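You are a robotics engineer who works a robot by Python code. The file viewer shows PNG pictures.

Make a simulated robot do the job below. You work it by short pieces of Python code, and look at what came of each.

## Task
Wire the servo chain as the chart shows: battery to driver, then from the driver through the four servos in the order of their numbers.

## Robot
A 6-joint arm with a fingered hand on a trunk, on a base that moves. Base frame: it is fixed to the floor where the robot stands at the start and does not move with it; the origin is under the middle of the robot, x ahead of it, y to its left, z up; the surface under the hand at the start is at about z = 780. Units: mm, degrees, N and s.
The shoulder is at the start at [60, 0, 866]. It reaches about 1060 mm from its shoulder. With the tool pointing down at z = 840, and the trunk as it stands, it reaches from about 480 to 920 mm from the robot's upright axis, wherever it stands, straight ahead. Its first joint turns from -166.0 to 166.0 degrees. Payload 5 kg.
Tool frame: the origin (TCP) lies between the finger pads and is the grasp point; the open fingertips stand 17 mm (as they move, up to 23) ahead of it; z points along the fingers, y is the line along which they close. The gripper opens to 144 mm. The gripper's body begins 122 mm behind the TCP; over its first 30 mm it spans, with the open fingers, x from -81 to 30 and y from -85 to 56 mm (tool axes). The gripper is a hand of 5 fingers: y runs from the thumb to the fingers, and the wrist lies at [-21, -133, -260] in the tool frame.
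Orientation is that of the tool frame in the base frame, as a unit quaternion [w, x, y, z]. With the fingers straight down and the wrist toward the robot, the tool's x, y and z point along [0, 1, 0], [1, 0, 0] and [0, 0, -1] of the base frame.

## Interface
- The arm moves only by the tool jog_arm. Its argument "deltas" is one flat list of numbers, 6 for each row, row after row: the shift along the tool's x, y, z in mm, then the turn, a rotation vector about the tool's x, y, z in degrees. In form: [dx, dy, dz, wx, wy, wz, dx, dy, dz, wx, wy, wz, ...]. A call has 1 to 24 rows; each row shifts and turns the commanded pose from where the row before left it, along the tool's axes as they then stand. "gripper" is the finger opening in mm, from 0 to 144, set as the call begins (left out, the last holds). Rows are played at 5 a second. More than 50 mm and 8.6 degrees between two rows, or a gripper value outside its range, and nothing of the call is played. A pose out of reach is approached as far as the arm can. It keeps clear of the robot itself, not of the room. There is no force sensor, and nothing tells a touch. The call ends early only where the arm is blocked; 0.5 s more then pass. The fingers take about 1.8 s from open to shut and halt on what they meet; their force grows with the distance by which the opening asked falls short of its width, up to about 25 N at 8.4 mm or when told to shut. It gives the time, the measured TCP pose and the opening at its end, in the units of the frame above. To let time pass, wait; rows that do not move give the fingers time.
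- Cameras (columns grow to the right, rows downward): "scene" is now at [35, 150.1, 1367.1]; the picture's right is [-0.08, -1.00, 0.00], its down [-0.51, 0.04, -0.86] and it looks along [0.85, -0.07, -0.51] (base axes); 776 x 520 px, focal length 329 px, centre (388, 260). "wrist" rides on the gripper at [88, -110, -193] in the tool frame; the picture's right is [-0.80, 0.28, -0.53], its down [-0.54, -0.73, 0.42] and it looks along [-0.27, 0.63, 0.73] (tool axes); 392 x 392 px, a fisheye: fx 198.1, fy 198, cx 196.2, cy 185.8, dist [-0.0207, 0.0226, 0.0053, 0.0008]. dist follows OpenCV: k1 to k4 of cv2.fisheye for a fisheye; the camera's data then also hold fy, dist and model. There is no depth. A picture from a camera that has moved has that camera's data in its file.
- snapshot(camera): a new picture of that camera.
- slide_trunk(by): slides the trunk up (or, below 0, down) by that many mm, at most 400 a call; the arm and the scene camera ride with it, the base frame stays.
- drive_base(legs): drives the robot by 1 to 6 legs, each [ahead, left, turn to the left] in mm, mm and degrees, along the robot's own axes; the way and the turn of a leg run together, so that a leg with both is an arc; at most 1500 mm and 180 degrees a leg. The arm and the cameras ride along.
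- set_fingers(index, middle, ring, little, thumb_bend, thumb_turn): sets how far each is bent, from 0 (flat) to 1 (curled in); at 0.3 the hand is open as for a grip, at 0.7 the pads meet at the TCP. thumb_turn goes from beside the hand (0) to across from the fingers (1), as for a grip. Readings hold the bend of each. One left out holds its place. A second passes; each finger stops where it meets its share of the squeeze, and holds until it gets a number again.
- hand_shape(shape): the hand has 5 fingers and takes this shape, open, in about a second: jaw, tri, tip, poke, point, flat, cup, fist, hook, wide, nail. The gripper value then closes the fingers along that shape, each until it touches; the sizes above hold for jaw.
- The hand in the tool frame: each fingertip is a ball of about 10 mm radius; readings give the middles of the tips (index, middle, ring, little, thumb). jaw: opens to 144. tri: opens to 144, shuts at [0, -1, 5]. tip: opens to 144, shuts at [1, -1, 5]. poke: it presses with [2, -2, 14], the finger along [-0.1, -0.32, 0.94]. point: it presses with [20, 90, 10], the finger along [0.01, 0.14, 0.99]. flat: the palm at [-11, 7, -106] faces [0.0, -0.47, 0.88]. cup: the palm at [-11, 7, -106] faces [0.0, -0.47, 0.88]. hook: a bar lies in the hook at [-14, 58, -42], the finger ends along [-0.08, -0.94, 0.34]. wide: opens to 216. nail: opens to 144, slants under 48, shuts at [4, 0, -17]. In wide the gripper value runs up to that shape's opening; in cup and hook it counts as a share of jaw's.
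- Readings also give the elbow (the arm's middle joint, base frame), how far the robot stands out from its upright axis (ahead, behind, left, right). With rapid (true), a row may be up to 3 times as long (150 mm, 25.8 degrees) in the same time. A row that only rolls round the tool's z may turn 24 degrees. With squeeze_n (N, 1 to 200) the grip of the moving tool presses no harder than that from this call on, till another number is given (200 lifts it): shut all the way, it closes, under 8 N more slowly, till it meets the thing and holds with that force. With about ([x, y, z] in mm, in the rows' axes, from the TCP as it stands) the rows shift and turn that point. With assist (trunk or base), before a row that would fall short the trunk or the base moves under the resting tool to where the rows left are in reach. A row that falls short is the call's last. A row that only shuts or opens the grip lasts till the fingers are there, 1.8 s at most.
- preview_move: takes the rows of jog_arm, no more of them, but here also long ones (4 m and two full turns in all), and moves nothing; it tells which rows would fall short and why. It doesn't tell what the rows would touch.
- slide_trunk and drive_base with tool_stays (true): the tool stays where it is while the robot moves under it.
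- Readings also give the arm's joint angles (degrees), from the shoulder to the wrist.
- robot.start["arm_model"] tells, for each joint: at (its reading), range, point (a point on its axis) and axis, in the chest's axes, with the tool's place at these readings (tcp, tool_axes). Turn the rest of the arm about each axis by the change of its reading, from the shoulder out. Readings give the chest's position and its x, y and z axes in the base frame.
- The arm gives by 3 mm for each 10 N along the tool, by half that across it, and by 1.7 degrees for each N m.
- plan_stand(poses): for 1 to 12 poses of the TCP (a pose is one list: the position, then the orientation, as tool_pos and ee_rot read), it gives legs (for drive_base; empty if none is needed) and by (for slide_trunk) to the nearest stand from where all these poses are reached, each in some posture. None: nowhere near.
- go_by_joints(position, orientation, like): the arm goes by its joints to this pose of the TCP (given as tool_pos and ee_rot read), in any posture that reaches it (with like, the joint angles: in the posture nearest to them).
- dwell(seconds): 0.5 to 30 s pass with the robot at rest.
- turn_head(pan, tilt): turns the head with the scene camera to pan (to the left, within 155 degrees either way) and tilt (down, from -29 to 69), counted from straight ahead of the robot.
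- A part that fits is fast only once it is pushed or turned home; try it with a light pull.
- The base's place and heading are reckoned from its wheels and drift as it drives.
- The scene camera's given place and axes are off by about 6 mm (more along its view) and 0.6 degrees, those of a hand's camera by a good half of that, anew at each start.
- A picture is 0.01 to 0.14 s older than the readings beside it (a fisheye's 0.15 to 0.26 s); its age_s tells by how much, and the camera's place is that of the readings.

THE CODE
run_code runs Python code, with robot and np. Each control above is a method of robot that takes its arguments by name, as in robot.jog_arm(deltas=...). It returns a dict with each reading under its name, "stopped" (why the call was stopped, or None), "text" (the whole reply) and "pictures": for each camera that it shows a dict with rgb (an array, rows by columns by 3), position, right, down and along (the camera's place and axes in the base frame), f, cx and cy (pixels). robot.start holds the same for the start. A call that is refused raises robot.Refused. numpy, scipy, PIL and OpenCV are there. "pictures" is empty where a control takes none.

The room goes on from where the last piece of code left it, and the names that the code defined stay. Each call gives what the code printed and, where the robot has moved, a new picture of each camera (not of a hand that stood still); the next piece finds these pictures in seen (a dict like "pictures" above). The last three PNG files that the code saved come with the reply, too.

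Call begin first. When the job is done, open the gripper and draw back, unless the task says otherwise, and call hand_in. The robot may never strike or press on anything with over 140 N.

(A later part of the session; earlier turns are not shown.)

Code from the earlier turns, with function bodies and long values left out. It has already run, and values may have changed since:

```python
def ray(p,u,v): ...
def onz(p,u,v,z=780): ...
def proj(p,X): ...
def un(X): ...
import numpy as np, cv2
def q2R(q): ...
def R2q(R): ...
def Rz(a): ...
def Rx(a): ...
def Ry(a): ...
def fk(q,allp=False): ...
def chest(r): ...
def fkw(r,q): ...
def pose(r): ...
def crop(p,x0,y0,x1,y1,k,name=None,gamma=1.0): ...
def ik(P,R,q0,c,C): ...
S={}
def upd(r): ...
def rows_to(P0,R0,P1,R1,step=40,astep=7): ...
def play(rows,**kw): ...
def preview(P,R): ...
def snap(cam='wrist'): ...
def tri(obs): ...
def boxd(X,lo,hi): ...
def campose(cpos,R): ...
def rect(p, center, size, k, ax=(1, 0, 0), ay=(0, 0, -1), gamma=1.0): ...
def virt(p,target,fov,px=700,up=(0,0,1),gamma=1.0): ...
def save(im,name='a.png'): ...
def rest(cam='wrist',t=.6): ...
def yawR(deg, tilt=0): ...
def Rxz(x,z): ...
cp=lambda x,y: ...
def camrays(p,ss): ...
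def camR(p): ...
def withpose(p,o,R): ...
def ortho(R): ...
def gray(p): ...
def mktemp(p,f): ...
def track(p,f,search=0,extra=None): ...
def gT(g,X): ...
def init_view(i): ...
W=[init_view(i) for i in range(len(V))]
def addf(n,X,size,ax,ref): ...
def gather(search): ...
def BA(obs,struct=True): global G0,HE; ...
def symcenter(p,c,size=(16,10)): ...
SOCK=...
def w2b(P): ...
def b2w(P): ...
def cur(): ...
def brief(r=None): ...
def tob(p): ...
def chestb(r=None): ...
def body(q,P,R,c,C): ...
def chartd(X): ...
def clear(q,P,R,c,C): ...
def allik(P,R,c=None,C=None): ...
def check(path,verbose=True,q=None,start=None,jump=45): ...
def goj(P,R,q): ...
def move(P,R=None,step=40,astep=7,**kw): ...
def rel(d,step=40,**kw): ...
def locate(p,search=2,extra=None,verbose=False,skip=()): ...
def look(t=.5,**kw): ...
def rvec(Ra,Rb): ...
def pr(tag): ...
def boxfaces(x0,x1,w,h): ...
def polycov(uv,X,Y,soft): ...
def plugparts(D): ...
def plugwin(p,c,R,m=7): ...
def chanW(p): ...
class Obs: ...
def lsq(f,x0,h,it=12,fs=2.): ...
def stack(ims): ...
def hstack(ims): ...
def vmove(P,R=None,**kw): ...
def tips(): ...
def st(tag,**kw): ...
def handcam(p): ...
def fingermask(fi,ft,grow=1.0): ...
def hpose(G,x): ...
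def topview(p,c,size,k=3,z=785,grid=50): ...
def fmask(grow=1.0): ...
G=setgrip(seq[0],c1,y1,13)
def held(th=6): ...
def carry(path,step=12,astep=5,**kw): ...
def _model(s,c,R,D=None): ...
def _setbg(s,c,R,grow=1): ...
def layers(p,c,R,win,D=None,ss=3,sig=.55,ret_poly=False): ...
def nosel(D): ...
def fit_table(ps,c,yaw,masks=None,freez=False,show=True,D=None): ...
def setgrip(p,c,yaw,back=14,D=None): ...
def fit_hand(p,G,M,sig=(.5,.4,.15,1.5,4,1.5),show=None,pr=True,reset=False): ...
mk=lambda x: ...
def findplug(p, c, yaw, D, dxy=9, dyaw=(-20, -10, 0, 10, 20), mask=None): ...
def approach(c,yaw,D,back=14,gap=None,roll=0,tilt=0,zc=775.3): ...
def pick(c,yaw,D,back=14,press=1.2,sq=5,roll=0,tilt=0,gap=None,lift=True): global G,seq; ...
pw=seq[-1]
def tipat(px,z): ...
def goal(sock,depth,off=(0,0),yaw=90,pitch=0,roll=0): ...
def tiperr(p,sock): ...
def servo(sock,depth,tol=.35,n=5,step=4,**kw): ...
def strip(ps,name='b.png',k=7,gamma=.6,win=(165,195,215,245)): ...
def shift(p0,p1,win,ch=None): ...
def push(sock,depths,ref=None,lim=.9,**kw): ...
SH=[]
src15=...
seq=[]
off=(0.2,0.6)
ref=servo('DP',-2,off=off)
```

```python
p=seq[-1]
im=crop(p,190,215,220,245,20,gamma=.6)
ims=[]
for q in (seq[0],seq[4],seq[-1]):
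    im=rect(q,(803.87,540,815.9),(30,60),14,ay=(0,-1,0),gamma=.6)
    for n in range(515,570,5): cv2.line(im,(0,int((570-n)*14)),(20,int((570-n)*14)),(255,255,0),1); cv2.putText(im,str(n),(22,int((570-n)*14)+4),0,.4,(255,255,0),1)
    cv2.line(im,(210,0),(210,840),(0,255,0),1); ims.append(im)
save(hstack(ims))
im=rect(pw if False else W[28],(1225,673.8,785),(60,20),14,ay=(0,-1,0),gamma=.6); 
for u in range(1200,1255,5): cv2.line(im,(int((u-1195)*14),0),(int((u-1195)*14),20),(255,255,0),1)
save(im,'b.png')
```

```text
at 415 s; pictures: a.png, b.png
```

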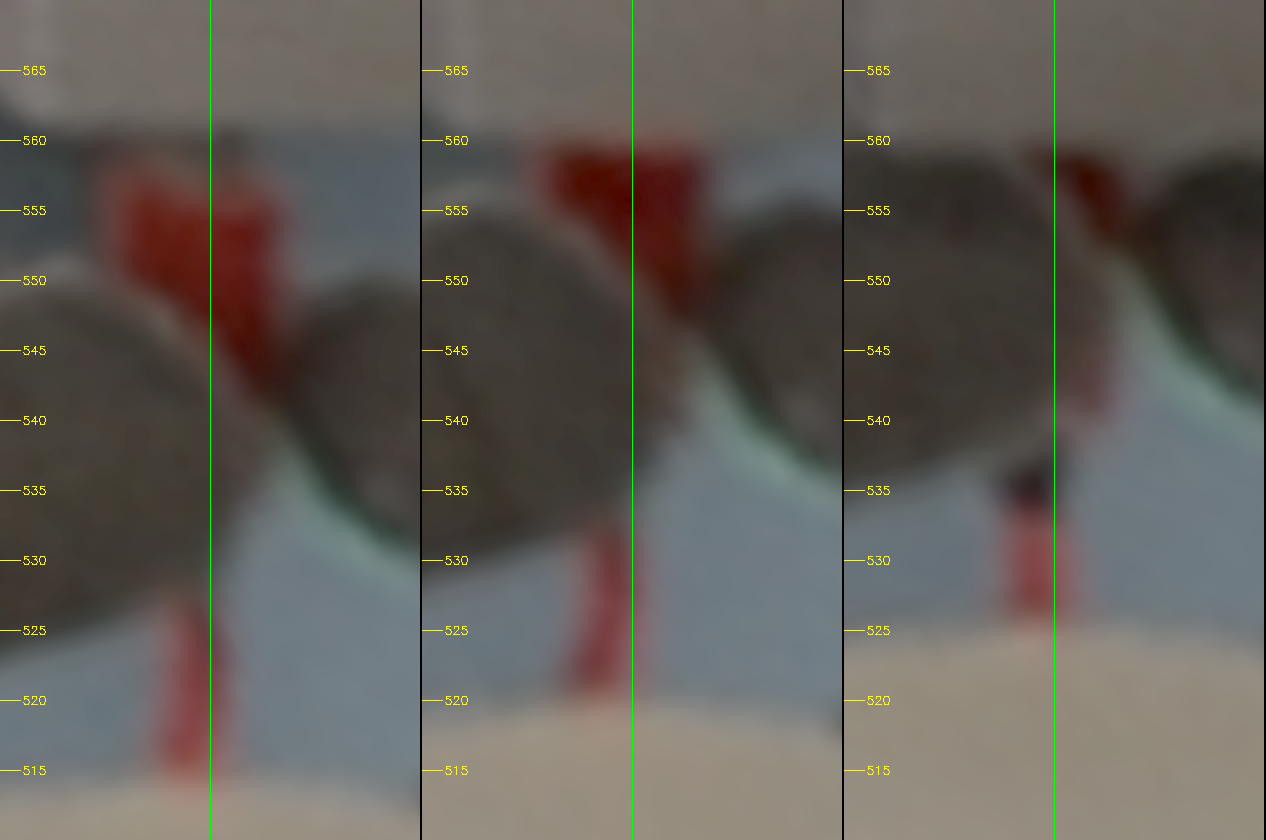

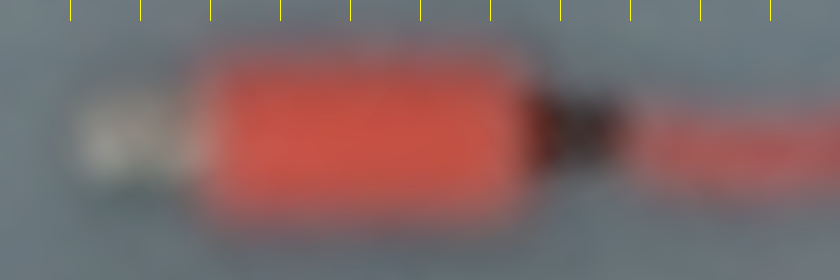

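```python
def sockview(ps,sock,name='a.png',k=9,gamma=.6,w=40):
    ims=[]; s_=SOCK[sock]
    for q in ps:
        im=rect(q,(s_[0],545,s_[2]),(w,60),k,ay=(0,-1,0),gamma=gamma)
        for n in range(520,575,5): cv2.line(im,(0,int((575-n)*k)),(12,int((575-n)*k)),(255,255,0),1); cv2.putText(im,str(n),(14,int((575-n)*k)+4),0,.35,(255,255,0),1)
        cv2.line(im,(int(w*k/2),0),(int(w*k/2),60*k),(0,255,0),1); ims.append(im)
    save(stack([hstack(ims[i:i+5]) for i in range(0,len(ims),5)]),name)
seq=[]
vmove(*goal('DP',8.8,off=(0,.3)),step=1)
play([[0]*6],gripper=18); st('open')
vmove(*goal('DP',2,off=(0,-3)),step=2); st('back')
sockview(seq,'DP',k=14)
```

```text
open [804.21 545.23 806.52] [-0.14  0.19  0.14] ([4.7, 18.8, -16.5], [3.8, -19.2, -17.7], 18.3)
back [803.94 539.21 802.32] [-0.14  0.17  0.13] ([4.7, 18.8, -16.5], [3.8, -19.2, -17.7], 18.3)
at 420 s; pictures: scene, wrist, a.png
```

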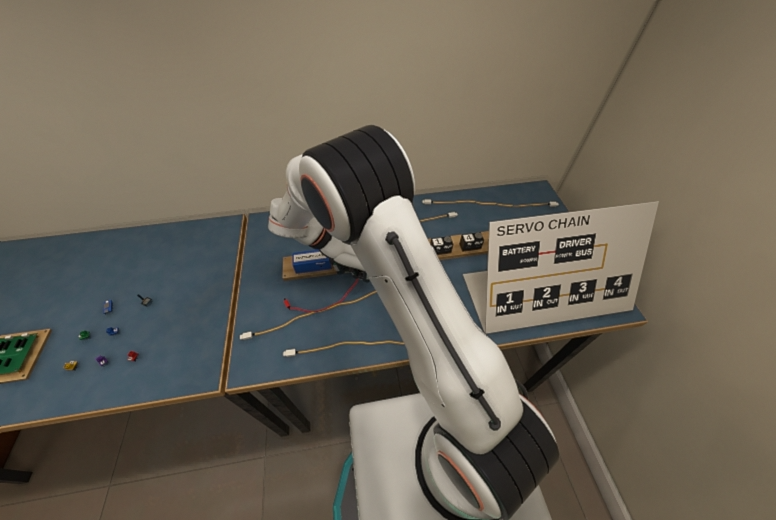

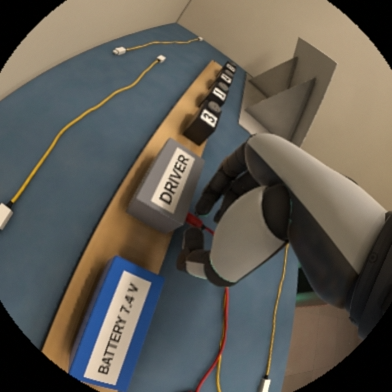

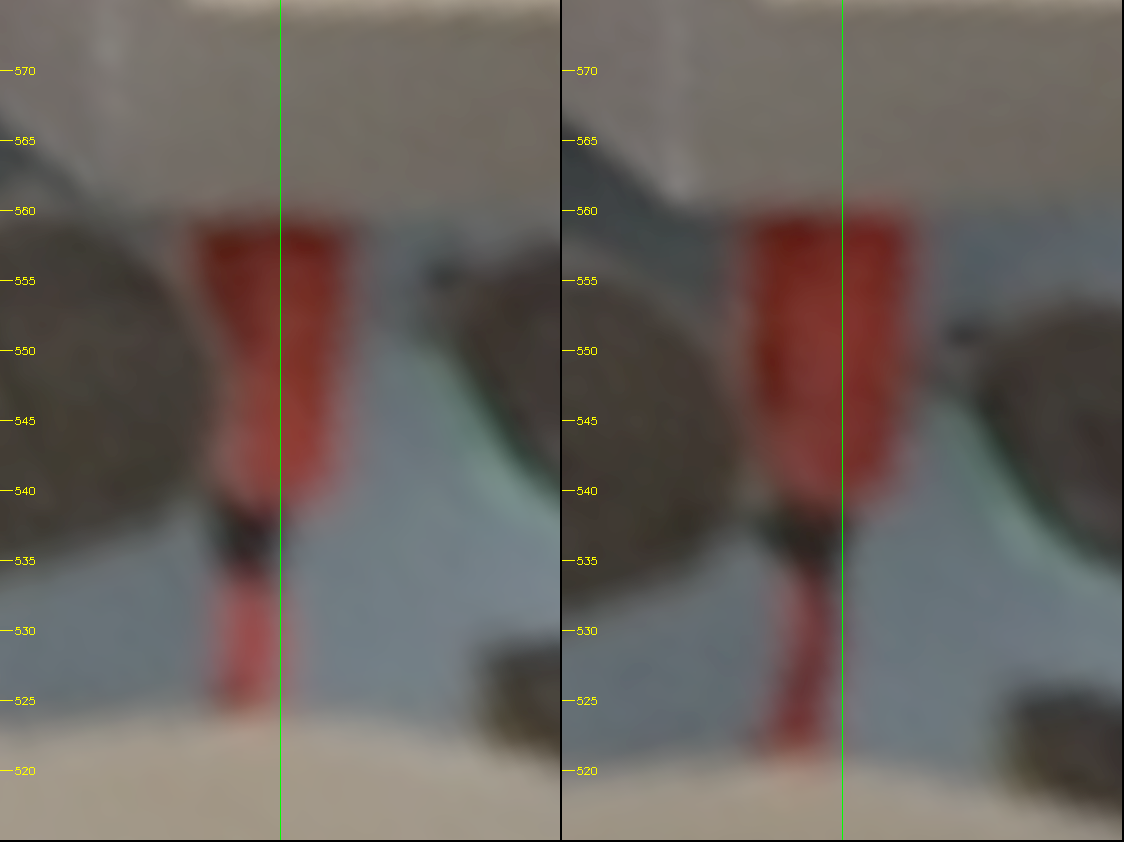

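```python
seq=[]
Rg=S['cmd'][1]
p=look(); S['bias']=p['Pv']-S['cmd'][0]
P0=np.array([804.3,539.3,797.6]); vmove(P0,Rg,step=2); st('low')
play([[0]*6],gripper=0,squeeze_n=20); ref=st('shut')
P0=np.array([804.9,539.3,798.9]); vmove(P0,Rg,step=2); st('level')
for d in (2,4,5.5,7):
    vmove(P0+[0,d,0],step=1); p=st('push %g'%d)
    if P0[1]+d-p['Pv'][1]>3.5: break
sockview(seq,'DP',k=9)
```

```text
low [803.93 539.04 797.97] [-0.13  0.17  0.11] ([4.7, 18.8, -16.5], [3.8, -19.2, -17.7], 18.3)
shut [803.77 539.06 797.87] [-0.12  0.16  0.11] ([5.3, 12.2, -17.3], [3.0, -14.0, -18.8], 6.3)
level [804.88 539.21 798.86] [-0.1   0.13  0.16] ([5.3, 12.2, -17.3], [3.0, -14.0, -18.8], 6.1)
push 2 [805.13 539.76 798.35] [-0.08  0.12  0.1 ] ([5.3, 12.2, -17.3], [1.2, -14.0, -19.2], 6.1)
push 4 [805.41 540.77 798.05] [-0.1   0.09  0.03] ([5.3, 12.2, -17.3], [2.3, -13.0, -19.6], 6.1)
push 5.5 [805.39 541.33 798.21] [-0.09  0.09  0.  ] ([5.3, 12.2, -17.3], [2.3, -13.0, -19.6], 6.1)
push 7 [805.42 541.57 798.2 ] [-0.01  0.07 -0.  ] ([5.3, 12.2, -17.3], [2.3, -13.0, -19.6], 6.1)
at 429 s; pictures: scene, wrist, a.png
```

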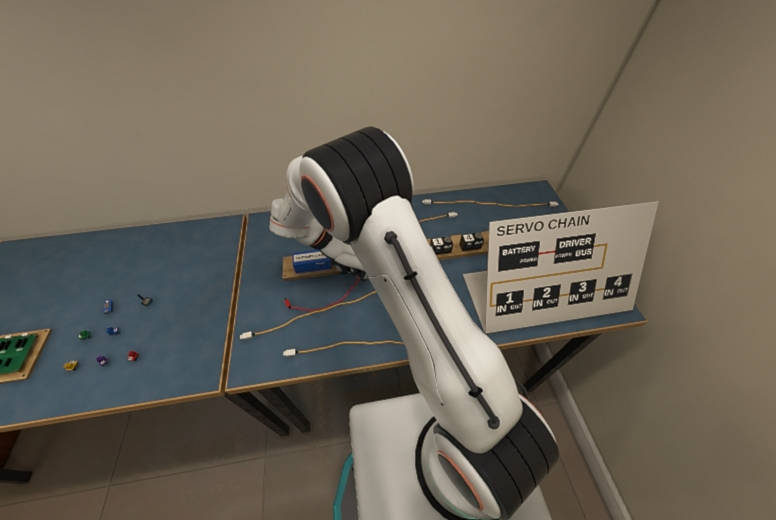

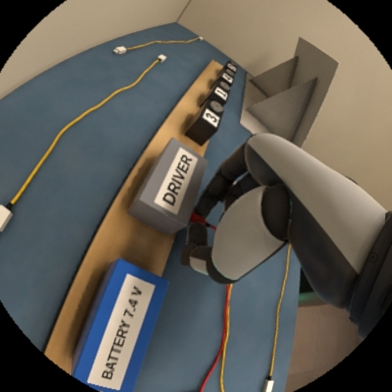

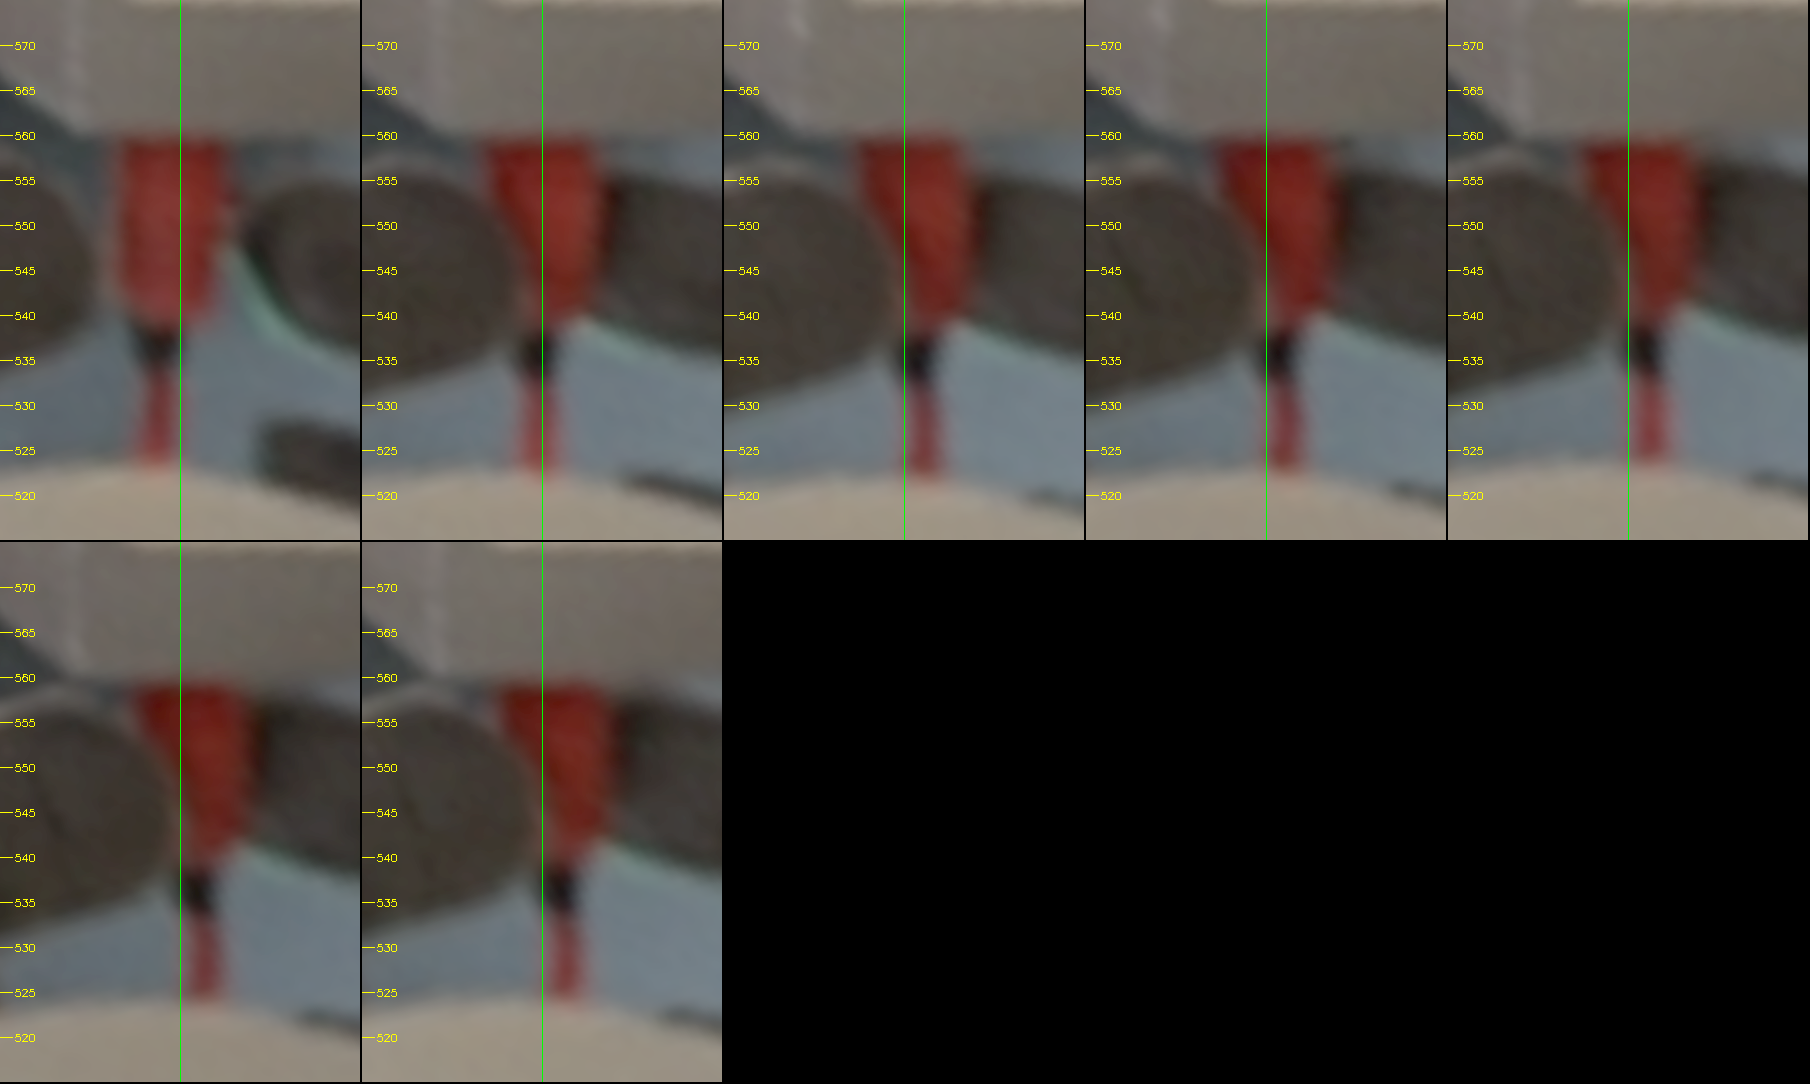

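```python
seq=[]
vmove(P0+[-.7,1.5,0],step=2); st('eased')
play([[0]*6],gripper=22); st('open')
vmove(P0+[-.7,-4,0],step=3); rel((0,0,45),step=10); st('up')
path=[((804,545,860),yawR(90,25)),((910,530,850),yawR(90,35)),((990,560,850),yawR(90,35))]
if check(path):
    for P,R in path: move(P,R,step=20); st('v')
save(hstack([virt(p,(803.9,558,816),50,450,gamma=.6,up=(0,1,0)) for p in seq[-4:]]),'b.png')
sockview(seq,'DP',k=9)
```

```text
eased [804.67 540.36 798.31] [-0.09 -0.01  0.05] ([5.5, 12.1, -15.9], [2.4, -14.3, -18.7], 6.1)
open [804.61 540.55 798.71] [-0.13  0.03  0.06] ([3.4, 22.8, -16.1], [2.9, -23.0, -18.6], 22.6)
up [804.78 534.42 843.8 ] [-0.02  0.01  0.05] ([3.4, 22.8, -16.1], [2.9, -23.0, -18.6], 22.6)
  [804. 545. 860.] q [-34.  30. 116. -74.  65. 157.] err 0.0 jump 14
  [910. 530. 850.] q [-24.  25. 129. -88.  57. 172.] err 20.5 jump 14
  [990. 560. 850.] q [-12.  25. 129. -96.  50. 172.] err 20.7 jump 6
  {'table': (67, 'knuckles'), 'board': (31, 'knuckles'), 'wall': (230, 'cam'), 'rwall': (488, 'knuckles'), 'chart': (43, 'knuckles')} False
at 435 s; pictures: scene, wrist, b.png, a.png
```

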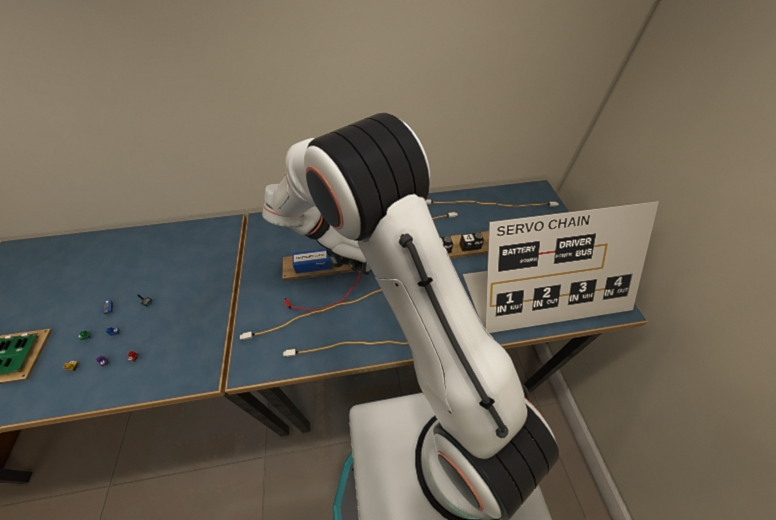

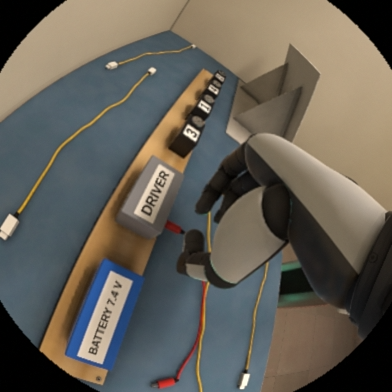

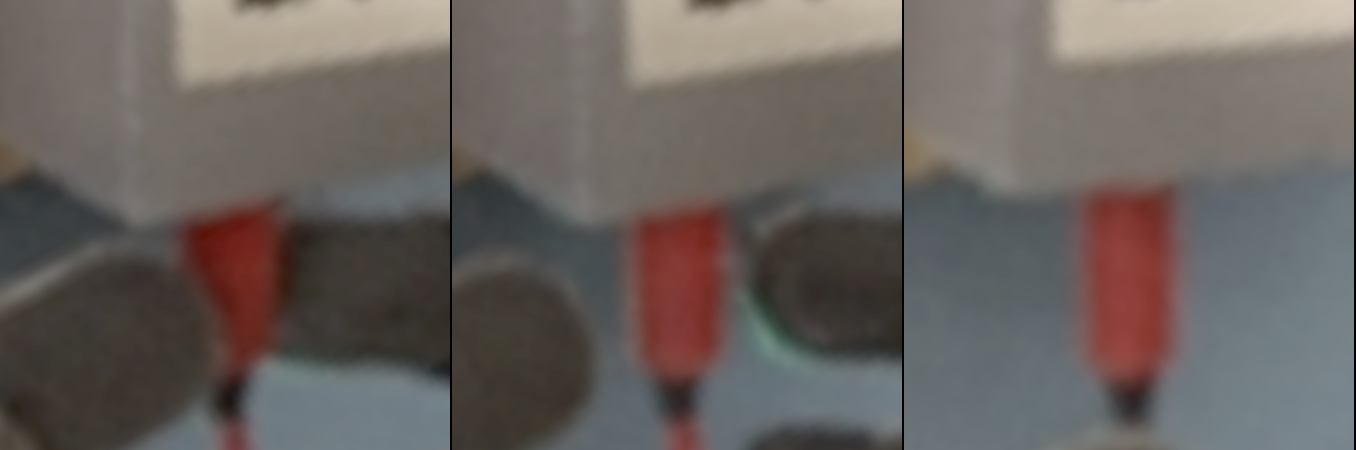

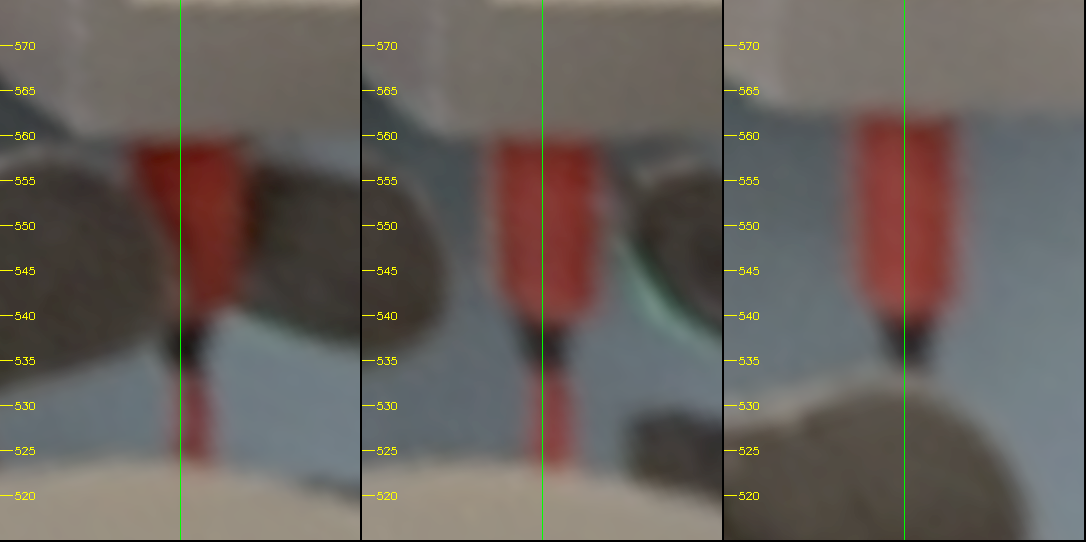

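```python
seq=[]
path=[((820,520,875),yawR(120)),((870,505,850),yawR(135)),((930,560,880),yawR(135)),((860,570,875),yawR(180))]
if check(path):
    for P,R in path: move(P,R,step=20); st('v')
save(hstack([virt(p,(803.9,558,816),50,450,gamma=.6,up=(0,1,0)) for p in seq[-4:]]),'b.png')
sockview(seq,'DP',k=11)
for p in seq: print(p['position'].round())
```

```text
[820. 520. 875.] q [-28.  23. 117. -67.  60. 109.] err 0.0 jump 6
  [870. 505. 850.] q [-21.  18. 130. -80.  42. 115.] err 0.0 jump 18
  [930. 560. 880.] q [-11.  18. 123. -75.  39. 101.] err 0.0 jump 7
  [860. 570. 875.] q [ -7.  17. 127. -96.   5. 100.] err 0.0 jump 7
  {'table': (98, 'knuckles'), 'board': (46, 'knuckles'), 'wall': (211, 'knuckles'), 'rwall': (535, 'knuckles'), 'chart': (127, 'knuckles')} True
v [819.26 519.62 876.17] [-0.2   0.01 -0.06] ([3.4, 22.8, -16.1], [2.9, -23.0, -18.6], 22.6)
v [870.31 504.42 851.61] [ 0.02 -0.09  0.04] ([3.4, 22.8, -16.1], [2.9, -23.0, -18.6], 22.6)
v [931.71 560.81 881.4 ] [-0.13 -0.08  0.14] ([3.4, 22.8, -16.1], [2.9, -23.0, -18.6], 22.6)
v [860.88 571.21 877.14] [-0.13  0.06  0.29] ([3.4, 22.8, -16.1], [2.9, -23.0, -18.6], 22.6)
[ 682.  542. 1067.]
[ 732.  489. 1043.]
[ 794.  546. 1072.]
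[ 775.  463. 1069.]
at 443 s; pictures: scene, wrist, b.png, a.png
```

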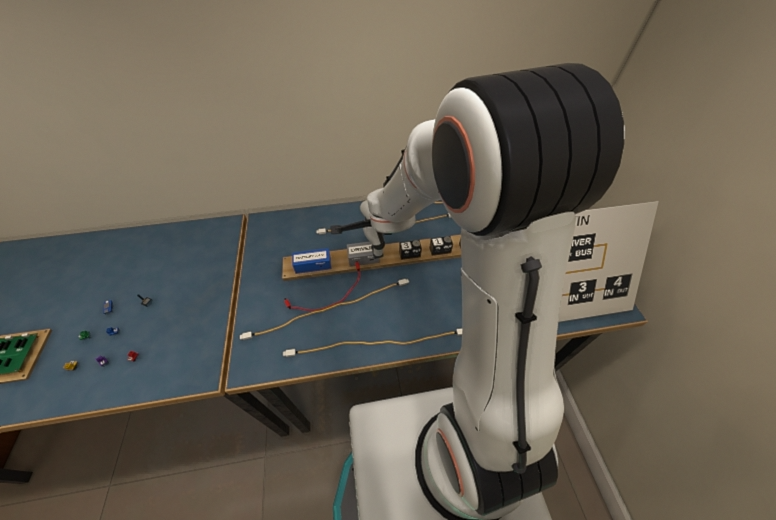

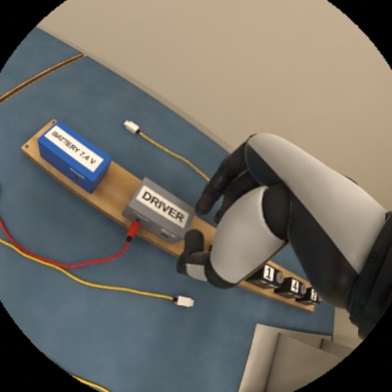

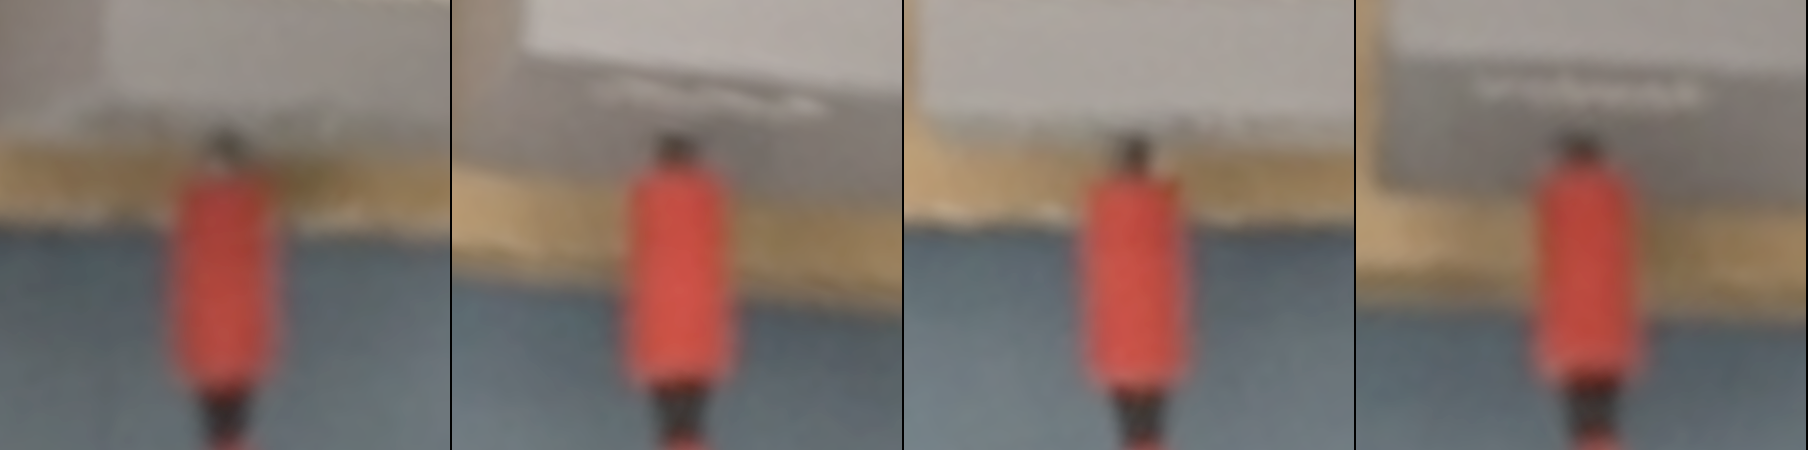

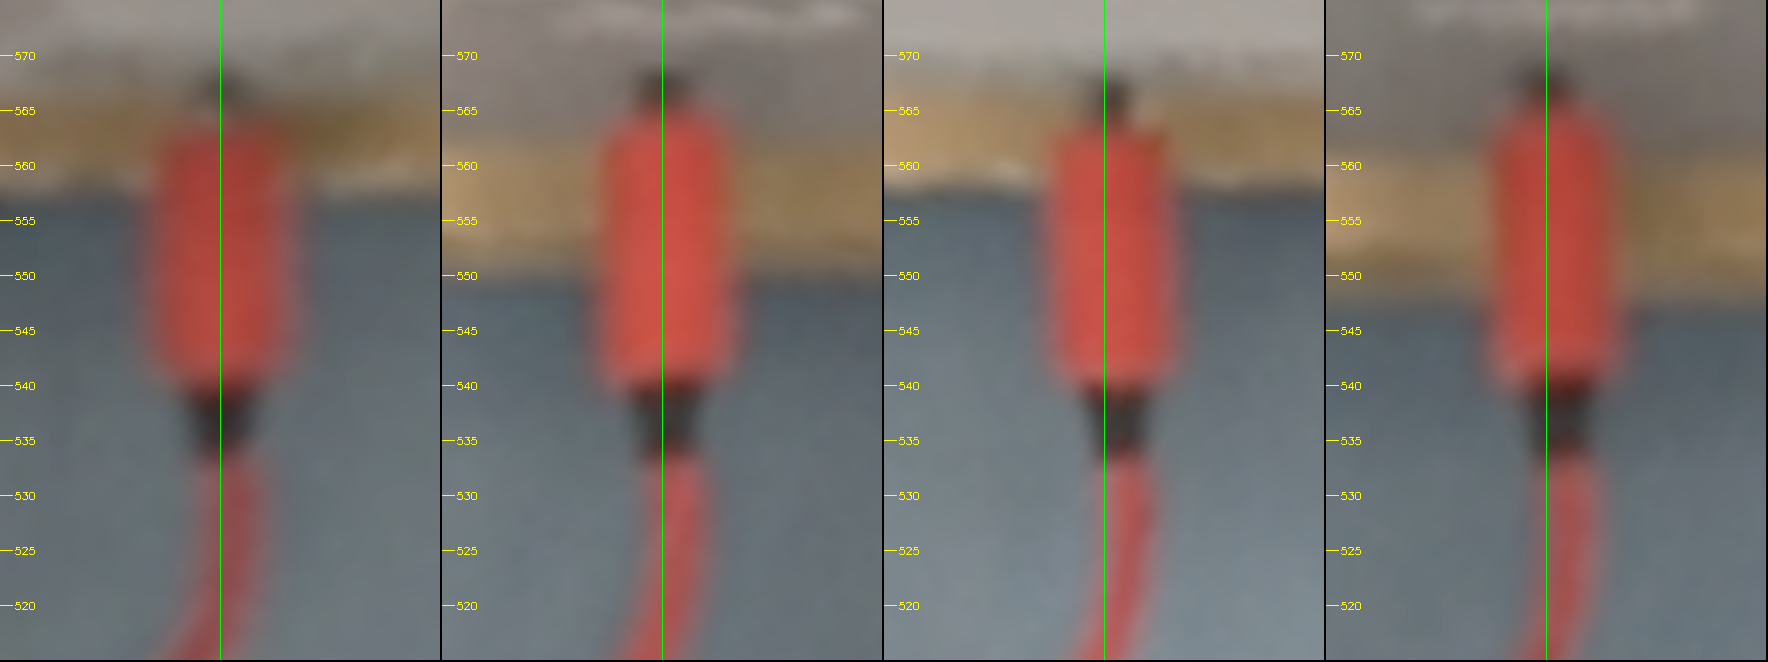

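```python
src16='''
def wiggle(P,R,r=.8,turns=1,npt=8,rz=None):
    rz=r if rz is None else rz
    pts=[np.array(P,float)+[r*np.cos(a),0,rz*np.sin(a)] for a in np.arange(npt*turns+1)*2*np.pi/npt]+[np.array(P,float)]
    P0,R0=S['cmd']; rows=[]
    for Q in pts:
        Q=Q-S['bias']; rows+=rows_to(P0,R0,Q,R,5,3); P0,R0=Q,R
    r_=play(rows); S['cmd']=(P0,R0)
    if r_['stopped']: S['cmd']=cur()
'''
exec(src16)
seq=[]
Rg=yawR(90)
move((820,530,875),yawR(120),step=20); move((804.5,538,845),Rg,step=20)
vmove((804.5,539.5,815),Rg,step=8,gripper=20); p=st('pre'); S['bias']=p['Pv']-S['cmd'][0]
P0=np.array([804.3,540.,798.]); vmove(P0,step=4); p=st('low'); S['bias']=S['bias']+.6*(p['Pv']-P0)
play([[0]*6],gripper=0,squeeze_n=15); ref=st('shut')
P1=ref['Pv']+[-.6,0,.4]
for d,r_ in ((2.5,.7),(3.5,1.2)):
    vmove(P1+[0,d,0],step=1); wiggle(P1+[0,d,0],Rg,r_); p=st('wig %g'%d)
sockview(seq,'DP',k=9)
```

```text
pre [806.39 539.77 815.1 ] [-0.13  0.03  0.39] ([4.2, 20.9, -15.7], [3.1, -21.2, -17.2], 20.4)
low [803.48 539.16 799.02] [-0.2  -0.01  0.39] ([4.2, 20.9, -15.7], [3.1, -21.2, -17.2], 20.2)
shut [803.77 538.61 798.77] [-0.09  0.03  0.3 ] ([5.5, 11.6, -16.2], [3.1, -14.3, -17.7], 4.7)
wig 2.5 [803.23 539.54 798.85] [-0.23  0.02  0.22] ([5.9, 12.1, -15.6], [2.7, -14.0, -19.5], 4.3)
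wig 3.5 [803.19 540.07 799.04] [-0.09 -0.02  0.05] ([5.2, 12.4, -16.3], [3.2, -13.4, -18.1], 5.0)
at 459 s; pictures: scene, wrist, a.png
```

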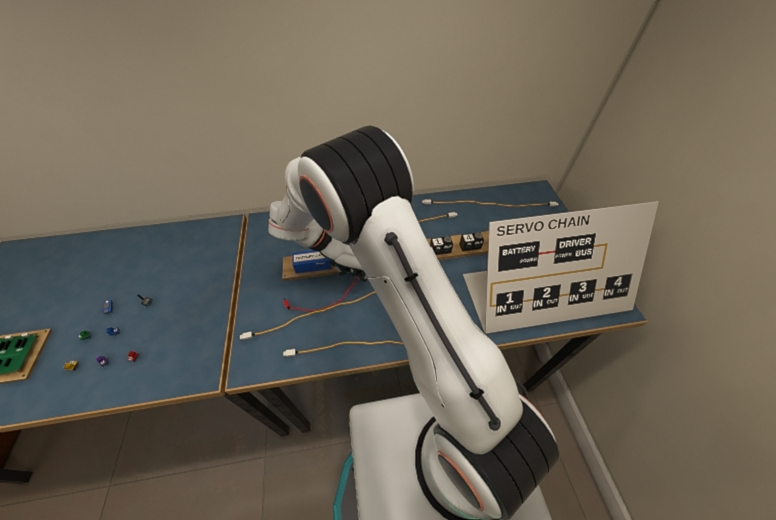

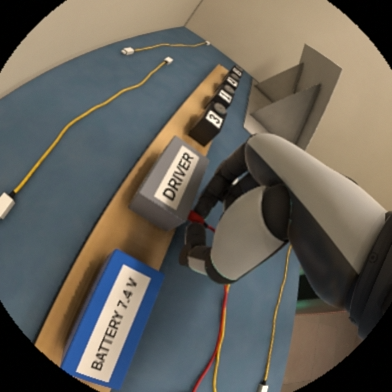

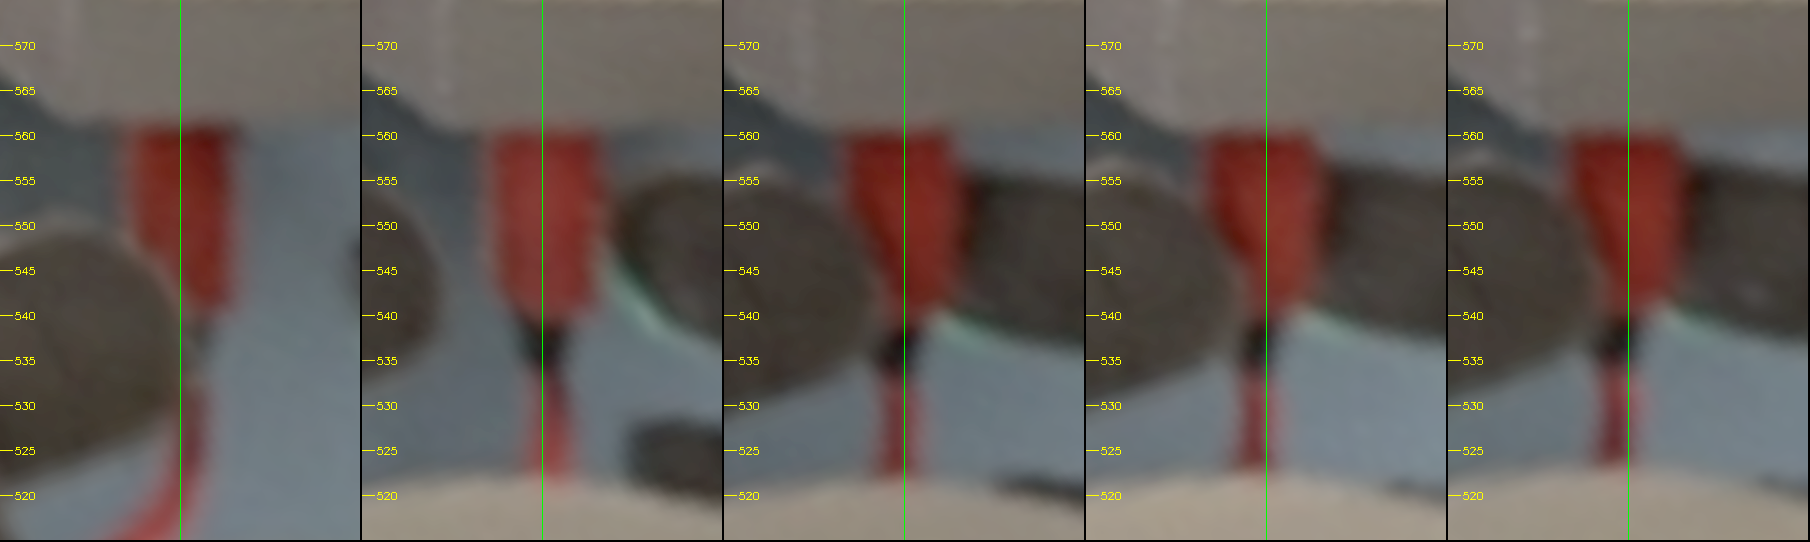

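```python
seq=[]
P1=P1+[.5,0,.1]
for d,r_ in ((4.5,1),(5.5,1),(6.5,1),(7.5,1),(8.5,1)):
    vmove(P1+[0,d,0],step=1); wiggle(P1+[0,d,0],Rg,r_); p=st('wig %g'%d)
    lag=P1[1]+d-p['Pv'][1]; print('  lag',round(lag,2))
    if lag>4.8: break
sockview(seq,'DP',k=9)
```

```text
wig 4.5 [803.57 540.89 798.93] [-0.15 -0.04  0.06] ([5.2, 12.4, -16.3], [3.2, -13.4, -18.1], 5.0)
  lag 2.22
wig 5.5 [803.62 541.66 798.92] [-0.19 -0.04  0.06] ([5.2, 12.4, -16.3], [3.2, -13.4, -18.1], 4.9)
  lag 2.45
wig 6.5 [803.84 542.67 798.4 ] [-0.1  -0.06  0.03] ([5.2, 12.4, -16.3], [3.2, -13.4, -18.1], 4.9)
  lag 2.43
wig 7.5 [803.85 543.54 798.77] [-0.2  -0.06  0.07] ([5.2, 12.4, -16.3], [3.2, -13.4, -18.1], 4.9)
  lag 2.57
wig 8.5 [804.12 544.25 798.71] [-0.14 -0.08  0.12] ([5.2, 12.4, -16.3], [3.4, -14.0, -18.8], 5.0)
  lag 2.86
at 475 s; pictures: scene, wrist, a.png
```

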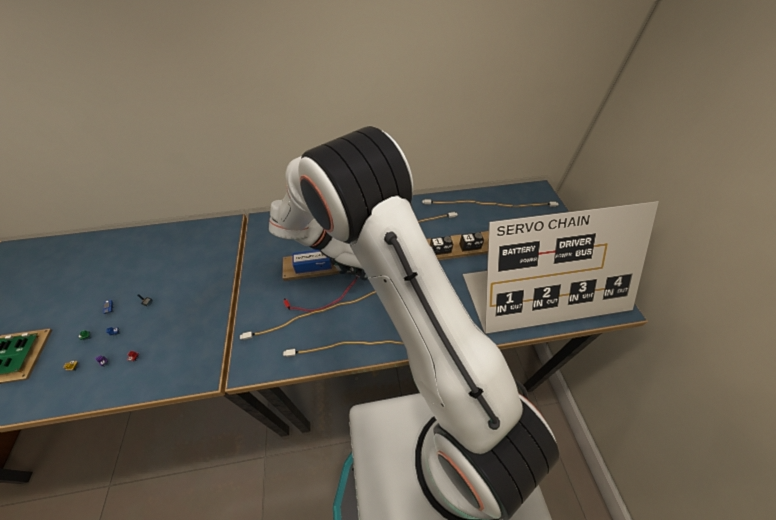

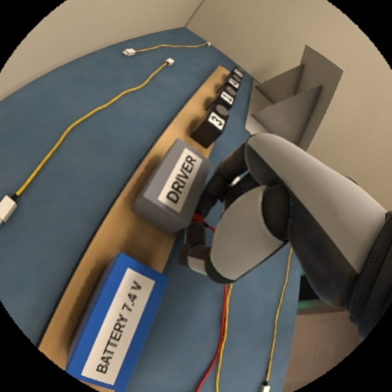

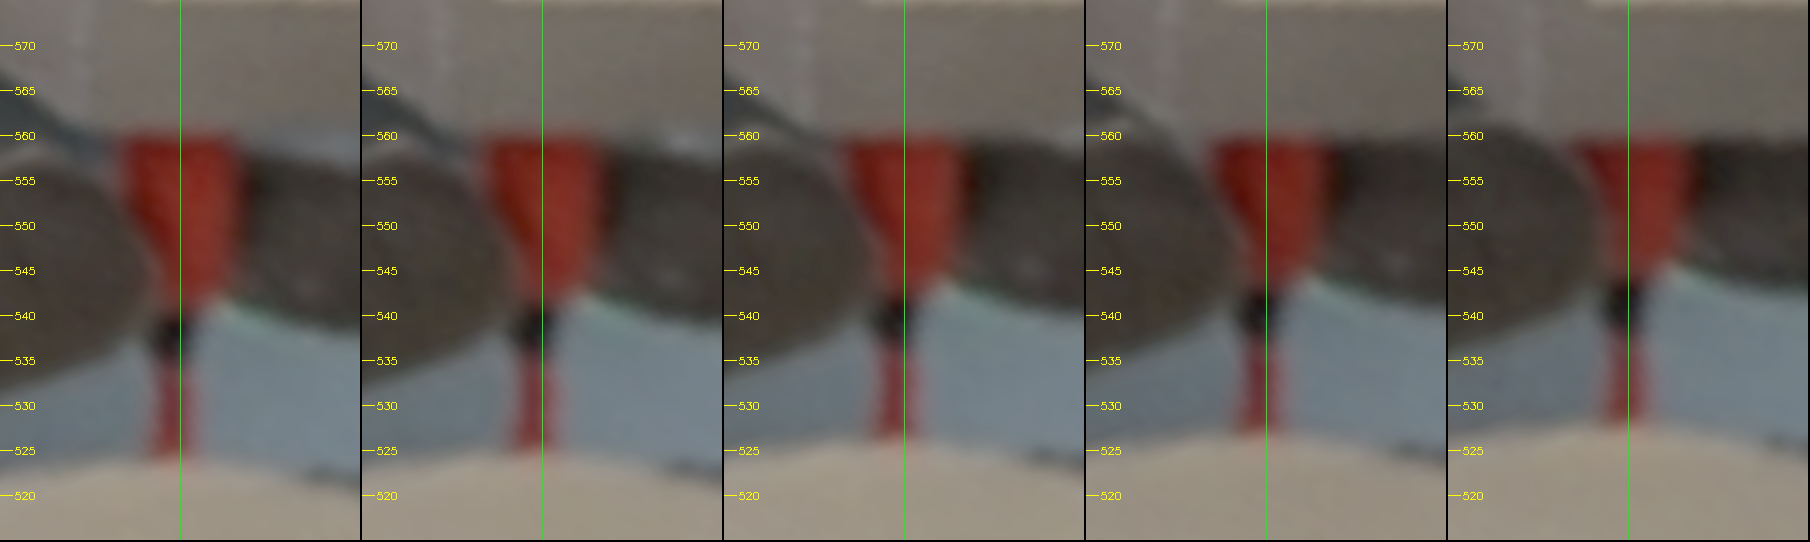

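```python
seq=[]
for d,r_ in ((9.5,.8),(10.5,.8)):
    vmove(P1+[0,d,0],step=1); wiggle(P1+[0,d,0],Rg,r_); p=st('wig %g'%d)
    lag=P1[1]+d-p['Pv'][1]; print('  lag',round(lag,2))
    if lag>4.8: break
n0=p['Pv'][1]
vmove([P1[0],n0-.3,P1[2]],step=1); st('ease')
play([[0]*6],gripper=22); st('open')
rel((0,-5,0),step=3); rel((0,0,45),step=10)
for P,R in [((820,520,875),yawR(120)),((930,560,880),yawR(135))]: move(P,R,step=20); st('v')
sockview(seq,'DP',k=9)
```

```text
wig 9.5 [803.88 544.55 798.98] [-0.1  -0.1   0.08] ([5.2, 12.4, -16.3], [3.4, -14.0, -18.8], 4.4)
  lag 3.55
wig 10.5 [803.67 544.71 798.81] [-0.1  -0.07 -0.04] ([5.5, 12.0, -15.9], [3.4, -14.0, -18.8], 4.8)
  lag 4.4
ease [803.56 543.65 799.26] [-0.19 -0.04  0.09] ([5.5, 12.0, -15.9], [5.2, -14.0, -17.9], 4.8)
open [802.69 544.09 799.98] [-0.28 -0.04  0.2 ] ([3.8, 22.4, -16.0], [2.8, -22.2, -17.9], 22.4)
v [819.93 520.14 875.55] [ 0.21 -0.17  0.01] ([3.8, 22.4, -16.0], [2.8, -22.2, -17.9], 22.4)
v [930.05 559.76 880.61] [0.03 0.03 0.21] ([3.8, 22.4, -16.0], [2.8, -22.2, -17.9], 22.3)
at 491 s; pictures: scene, wrist, a.png
```

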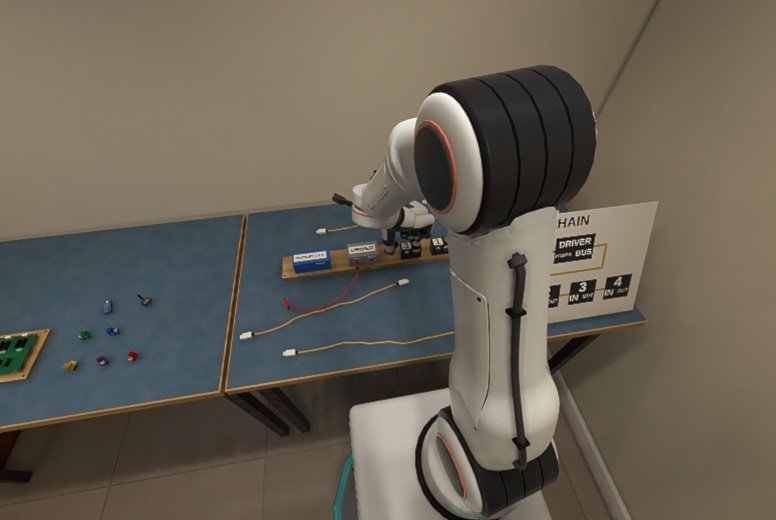

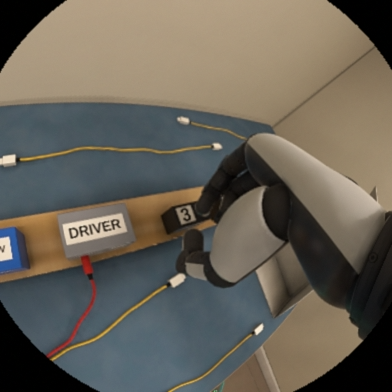

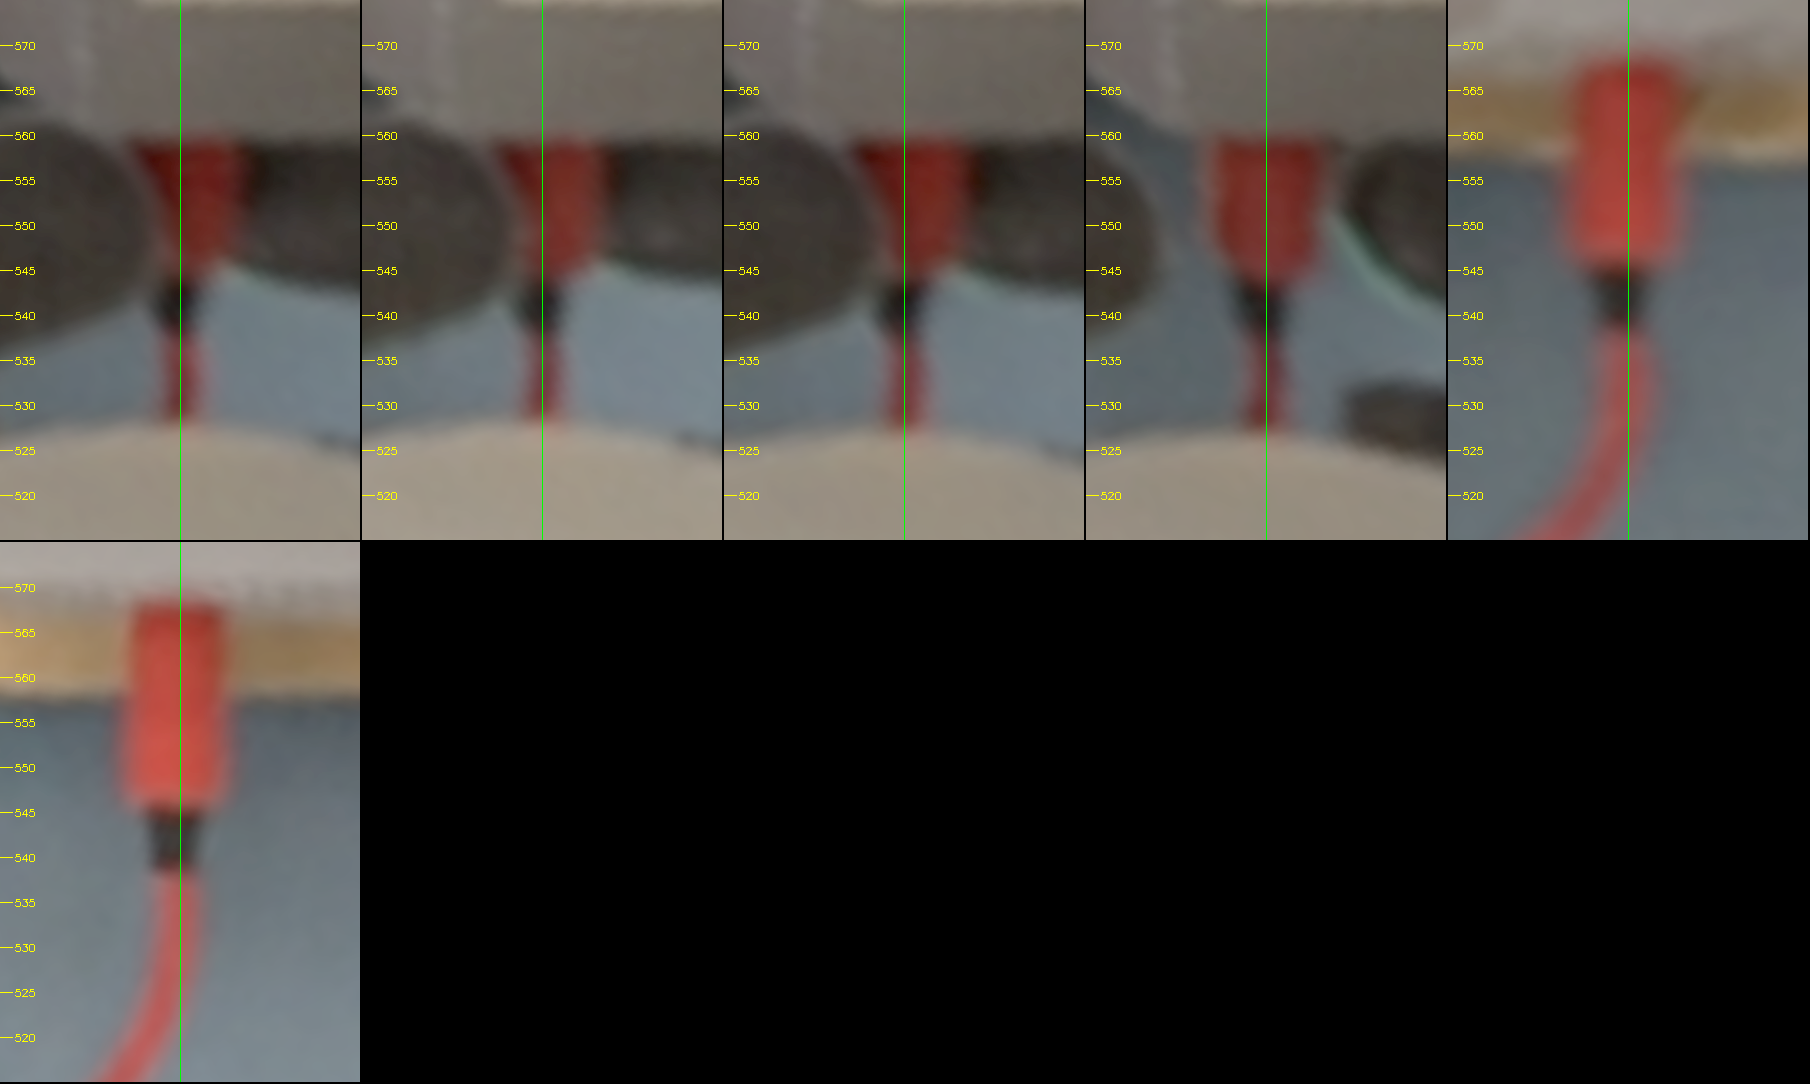

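```python
seq=[]; SH=[]
path=[((760,500,880),yawR(125)),((660,480,840),yawR(120))]
if check(path):
    for P,R in path: move(P,R,step=25)
    p=st('v'); S['bias']=p['Pv']-S['cmd'][0]
    save(topview(p,(680,480),(300,220),4))
```

```text
[760. 500. 880.] q [-35.  23. 117. -66.  62. 109.] err 0.0 jump 6
  [660. 480. 840.] q [-46.  35. 104. -61.  71. 114.] err 0.0 jump 7
  {'table': (88, 'knuckles'), 'board': (62, 'knuckles'), 'wall': (265, 'knuckles'), 'rwall': (542, 'upper'), 'chart': (153, 'knuckles')} True
v [660.86 479.58 839.35] [-0.16 -0.19 -0.04] ([3.8, 22.4, -16.0], [2.8, -22.2, -17.9], 22.3)
at 495 s; pictures: scene, wrist, a.png
```

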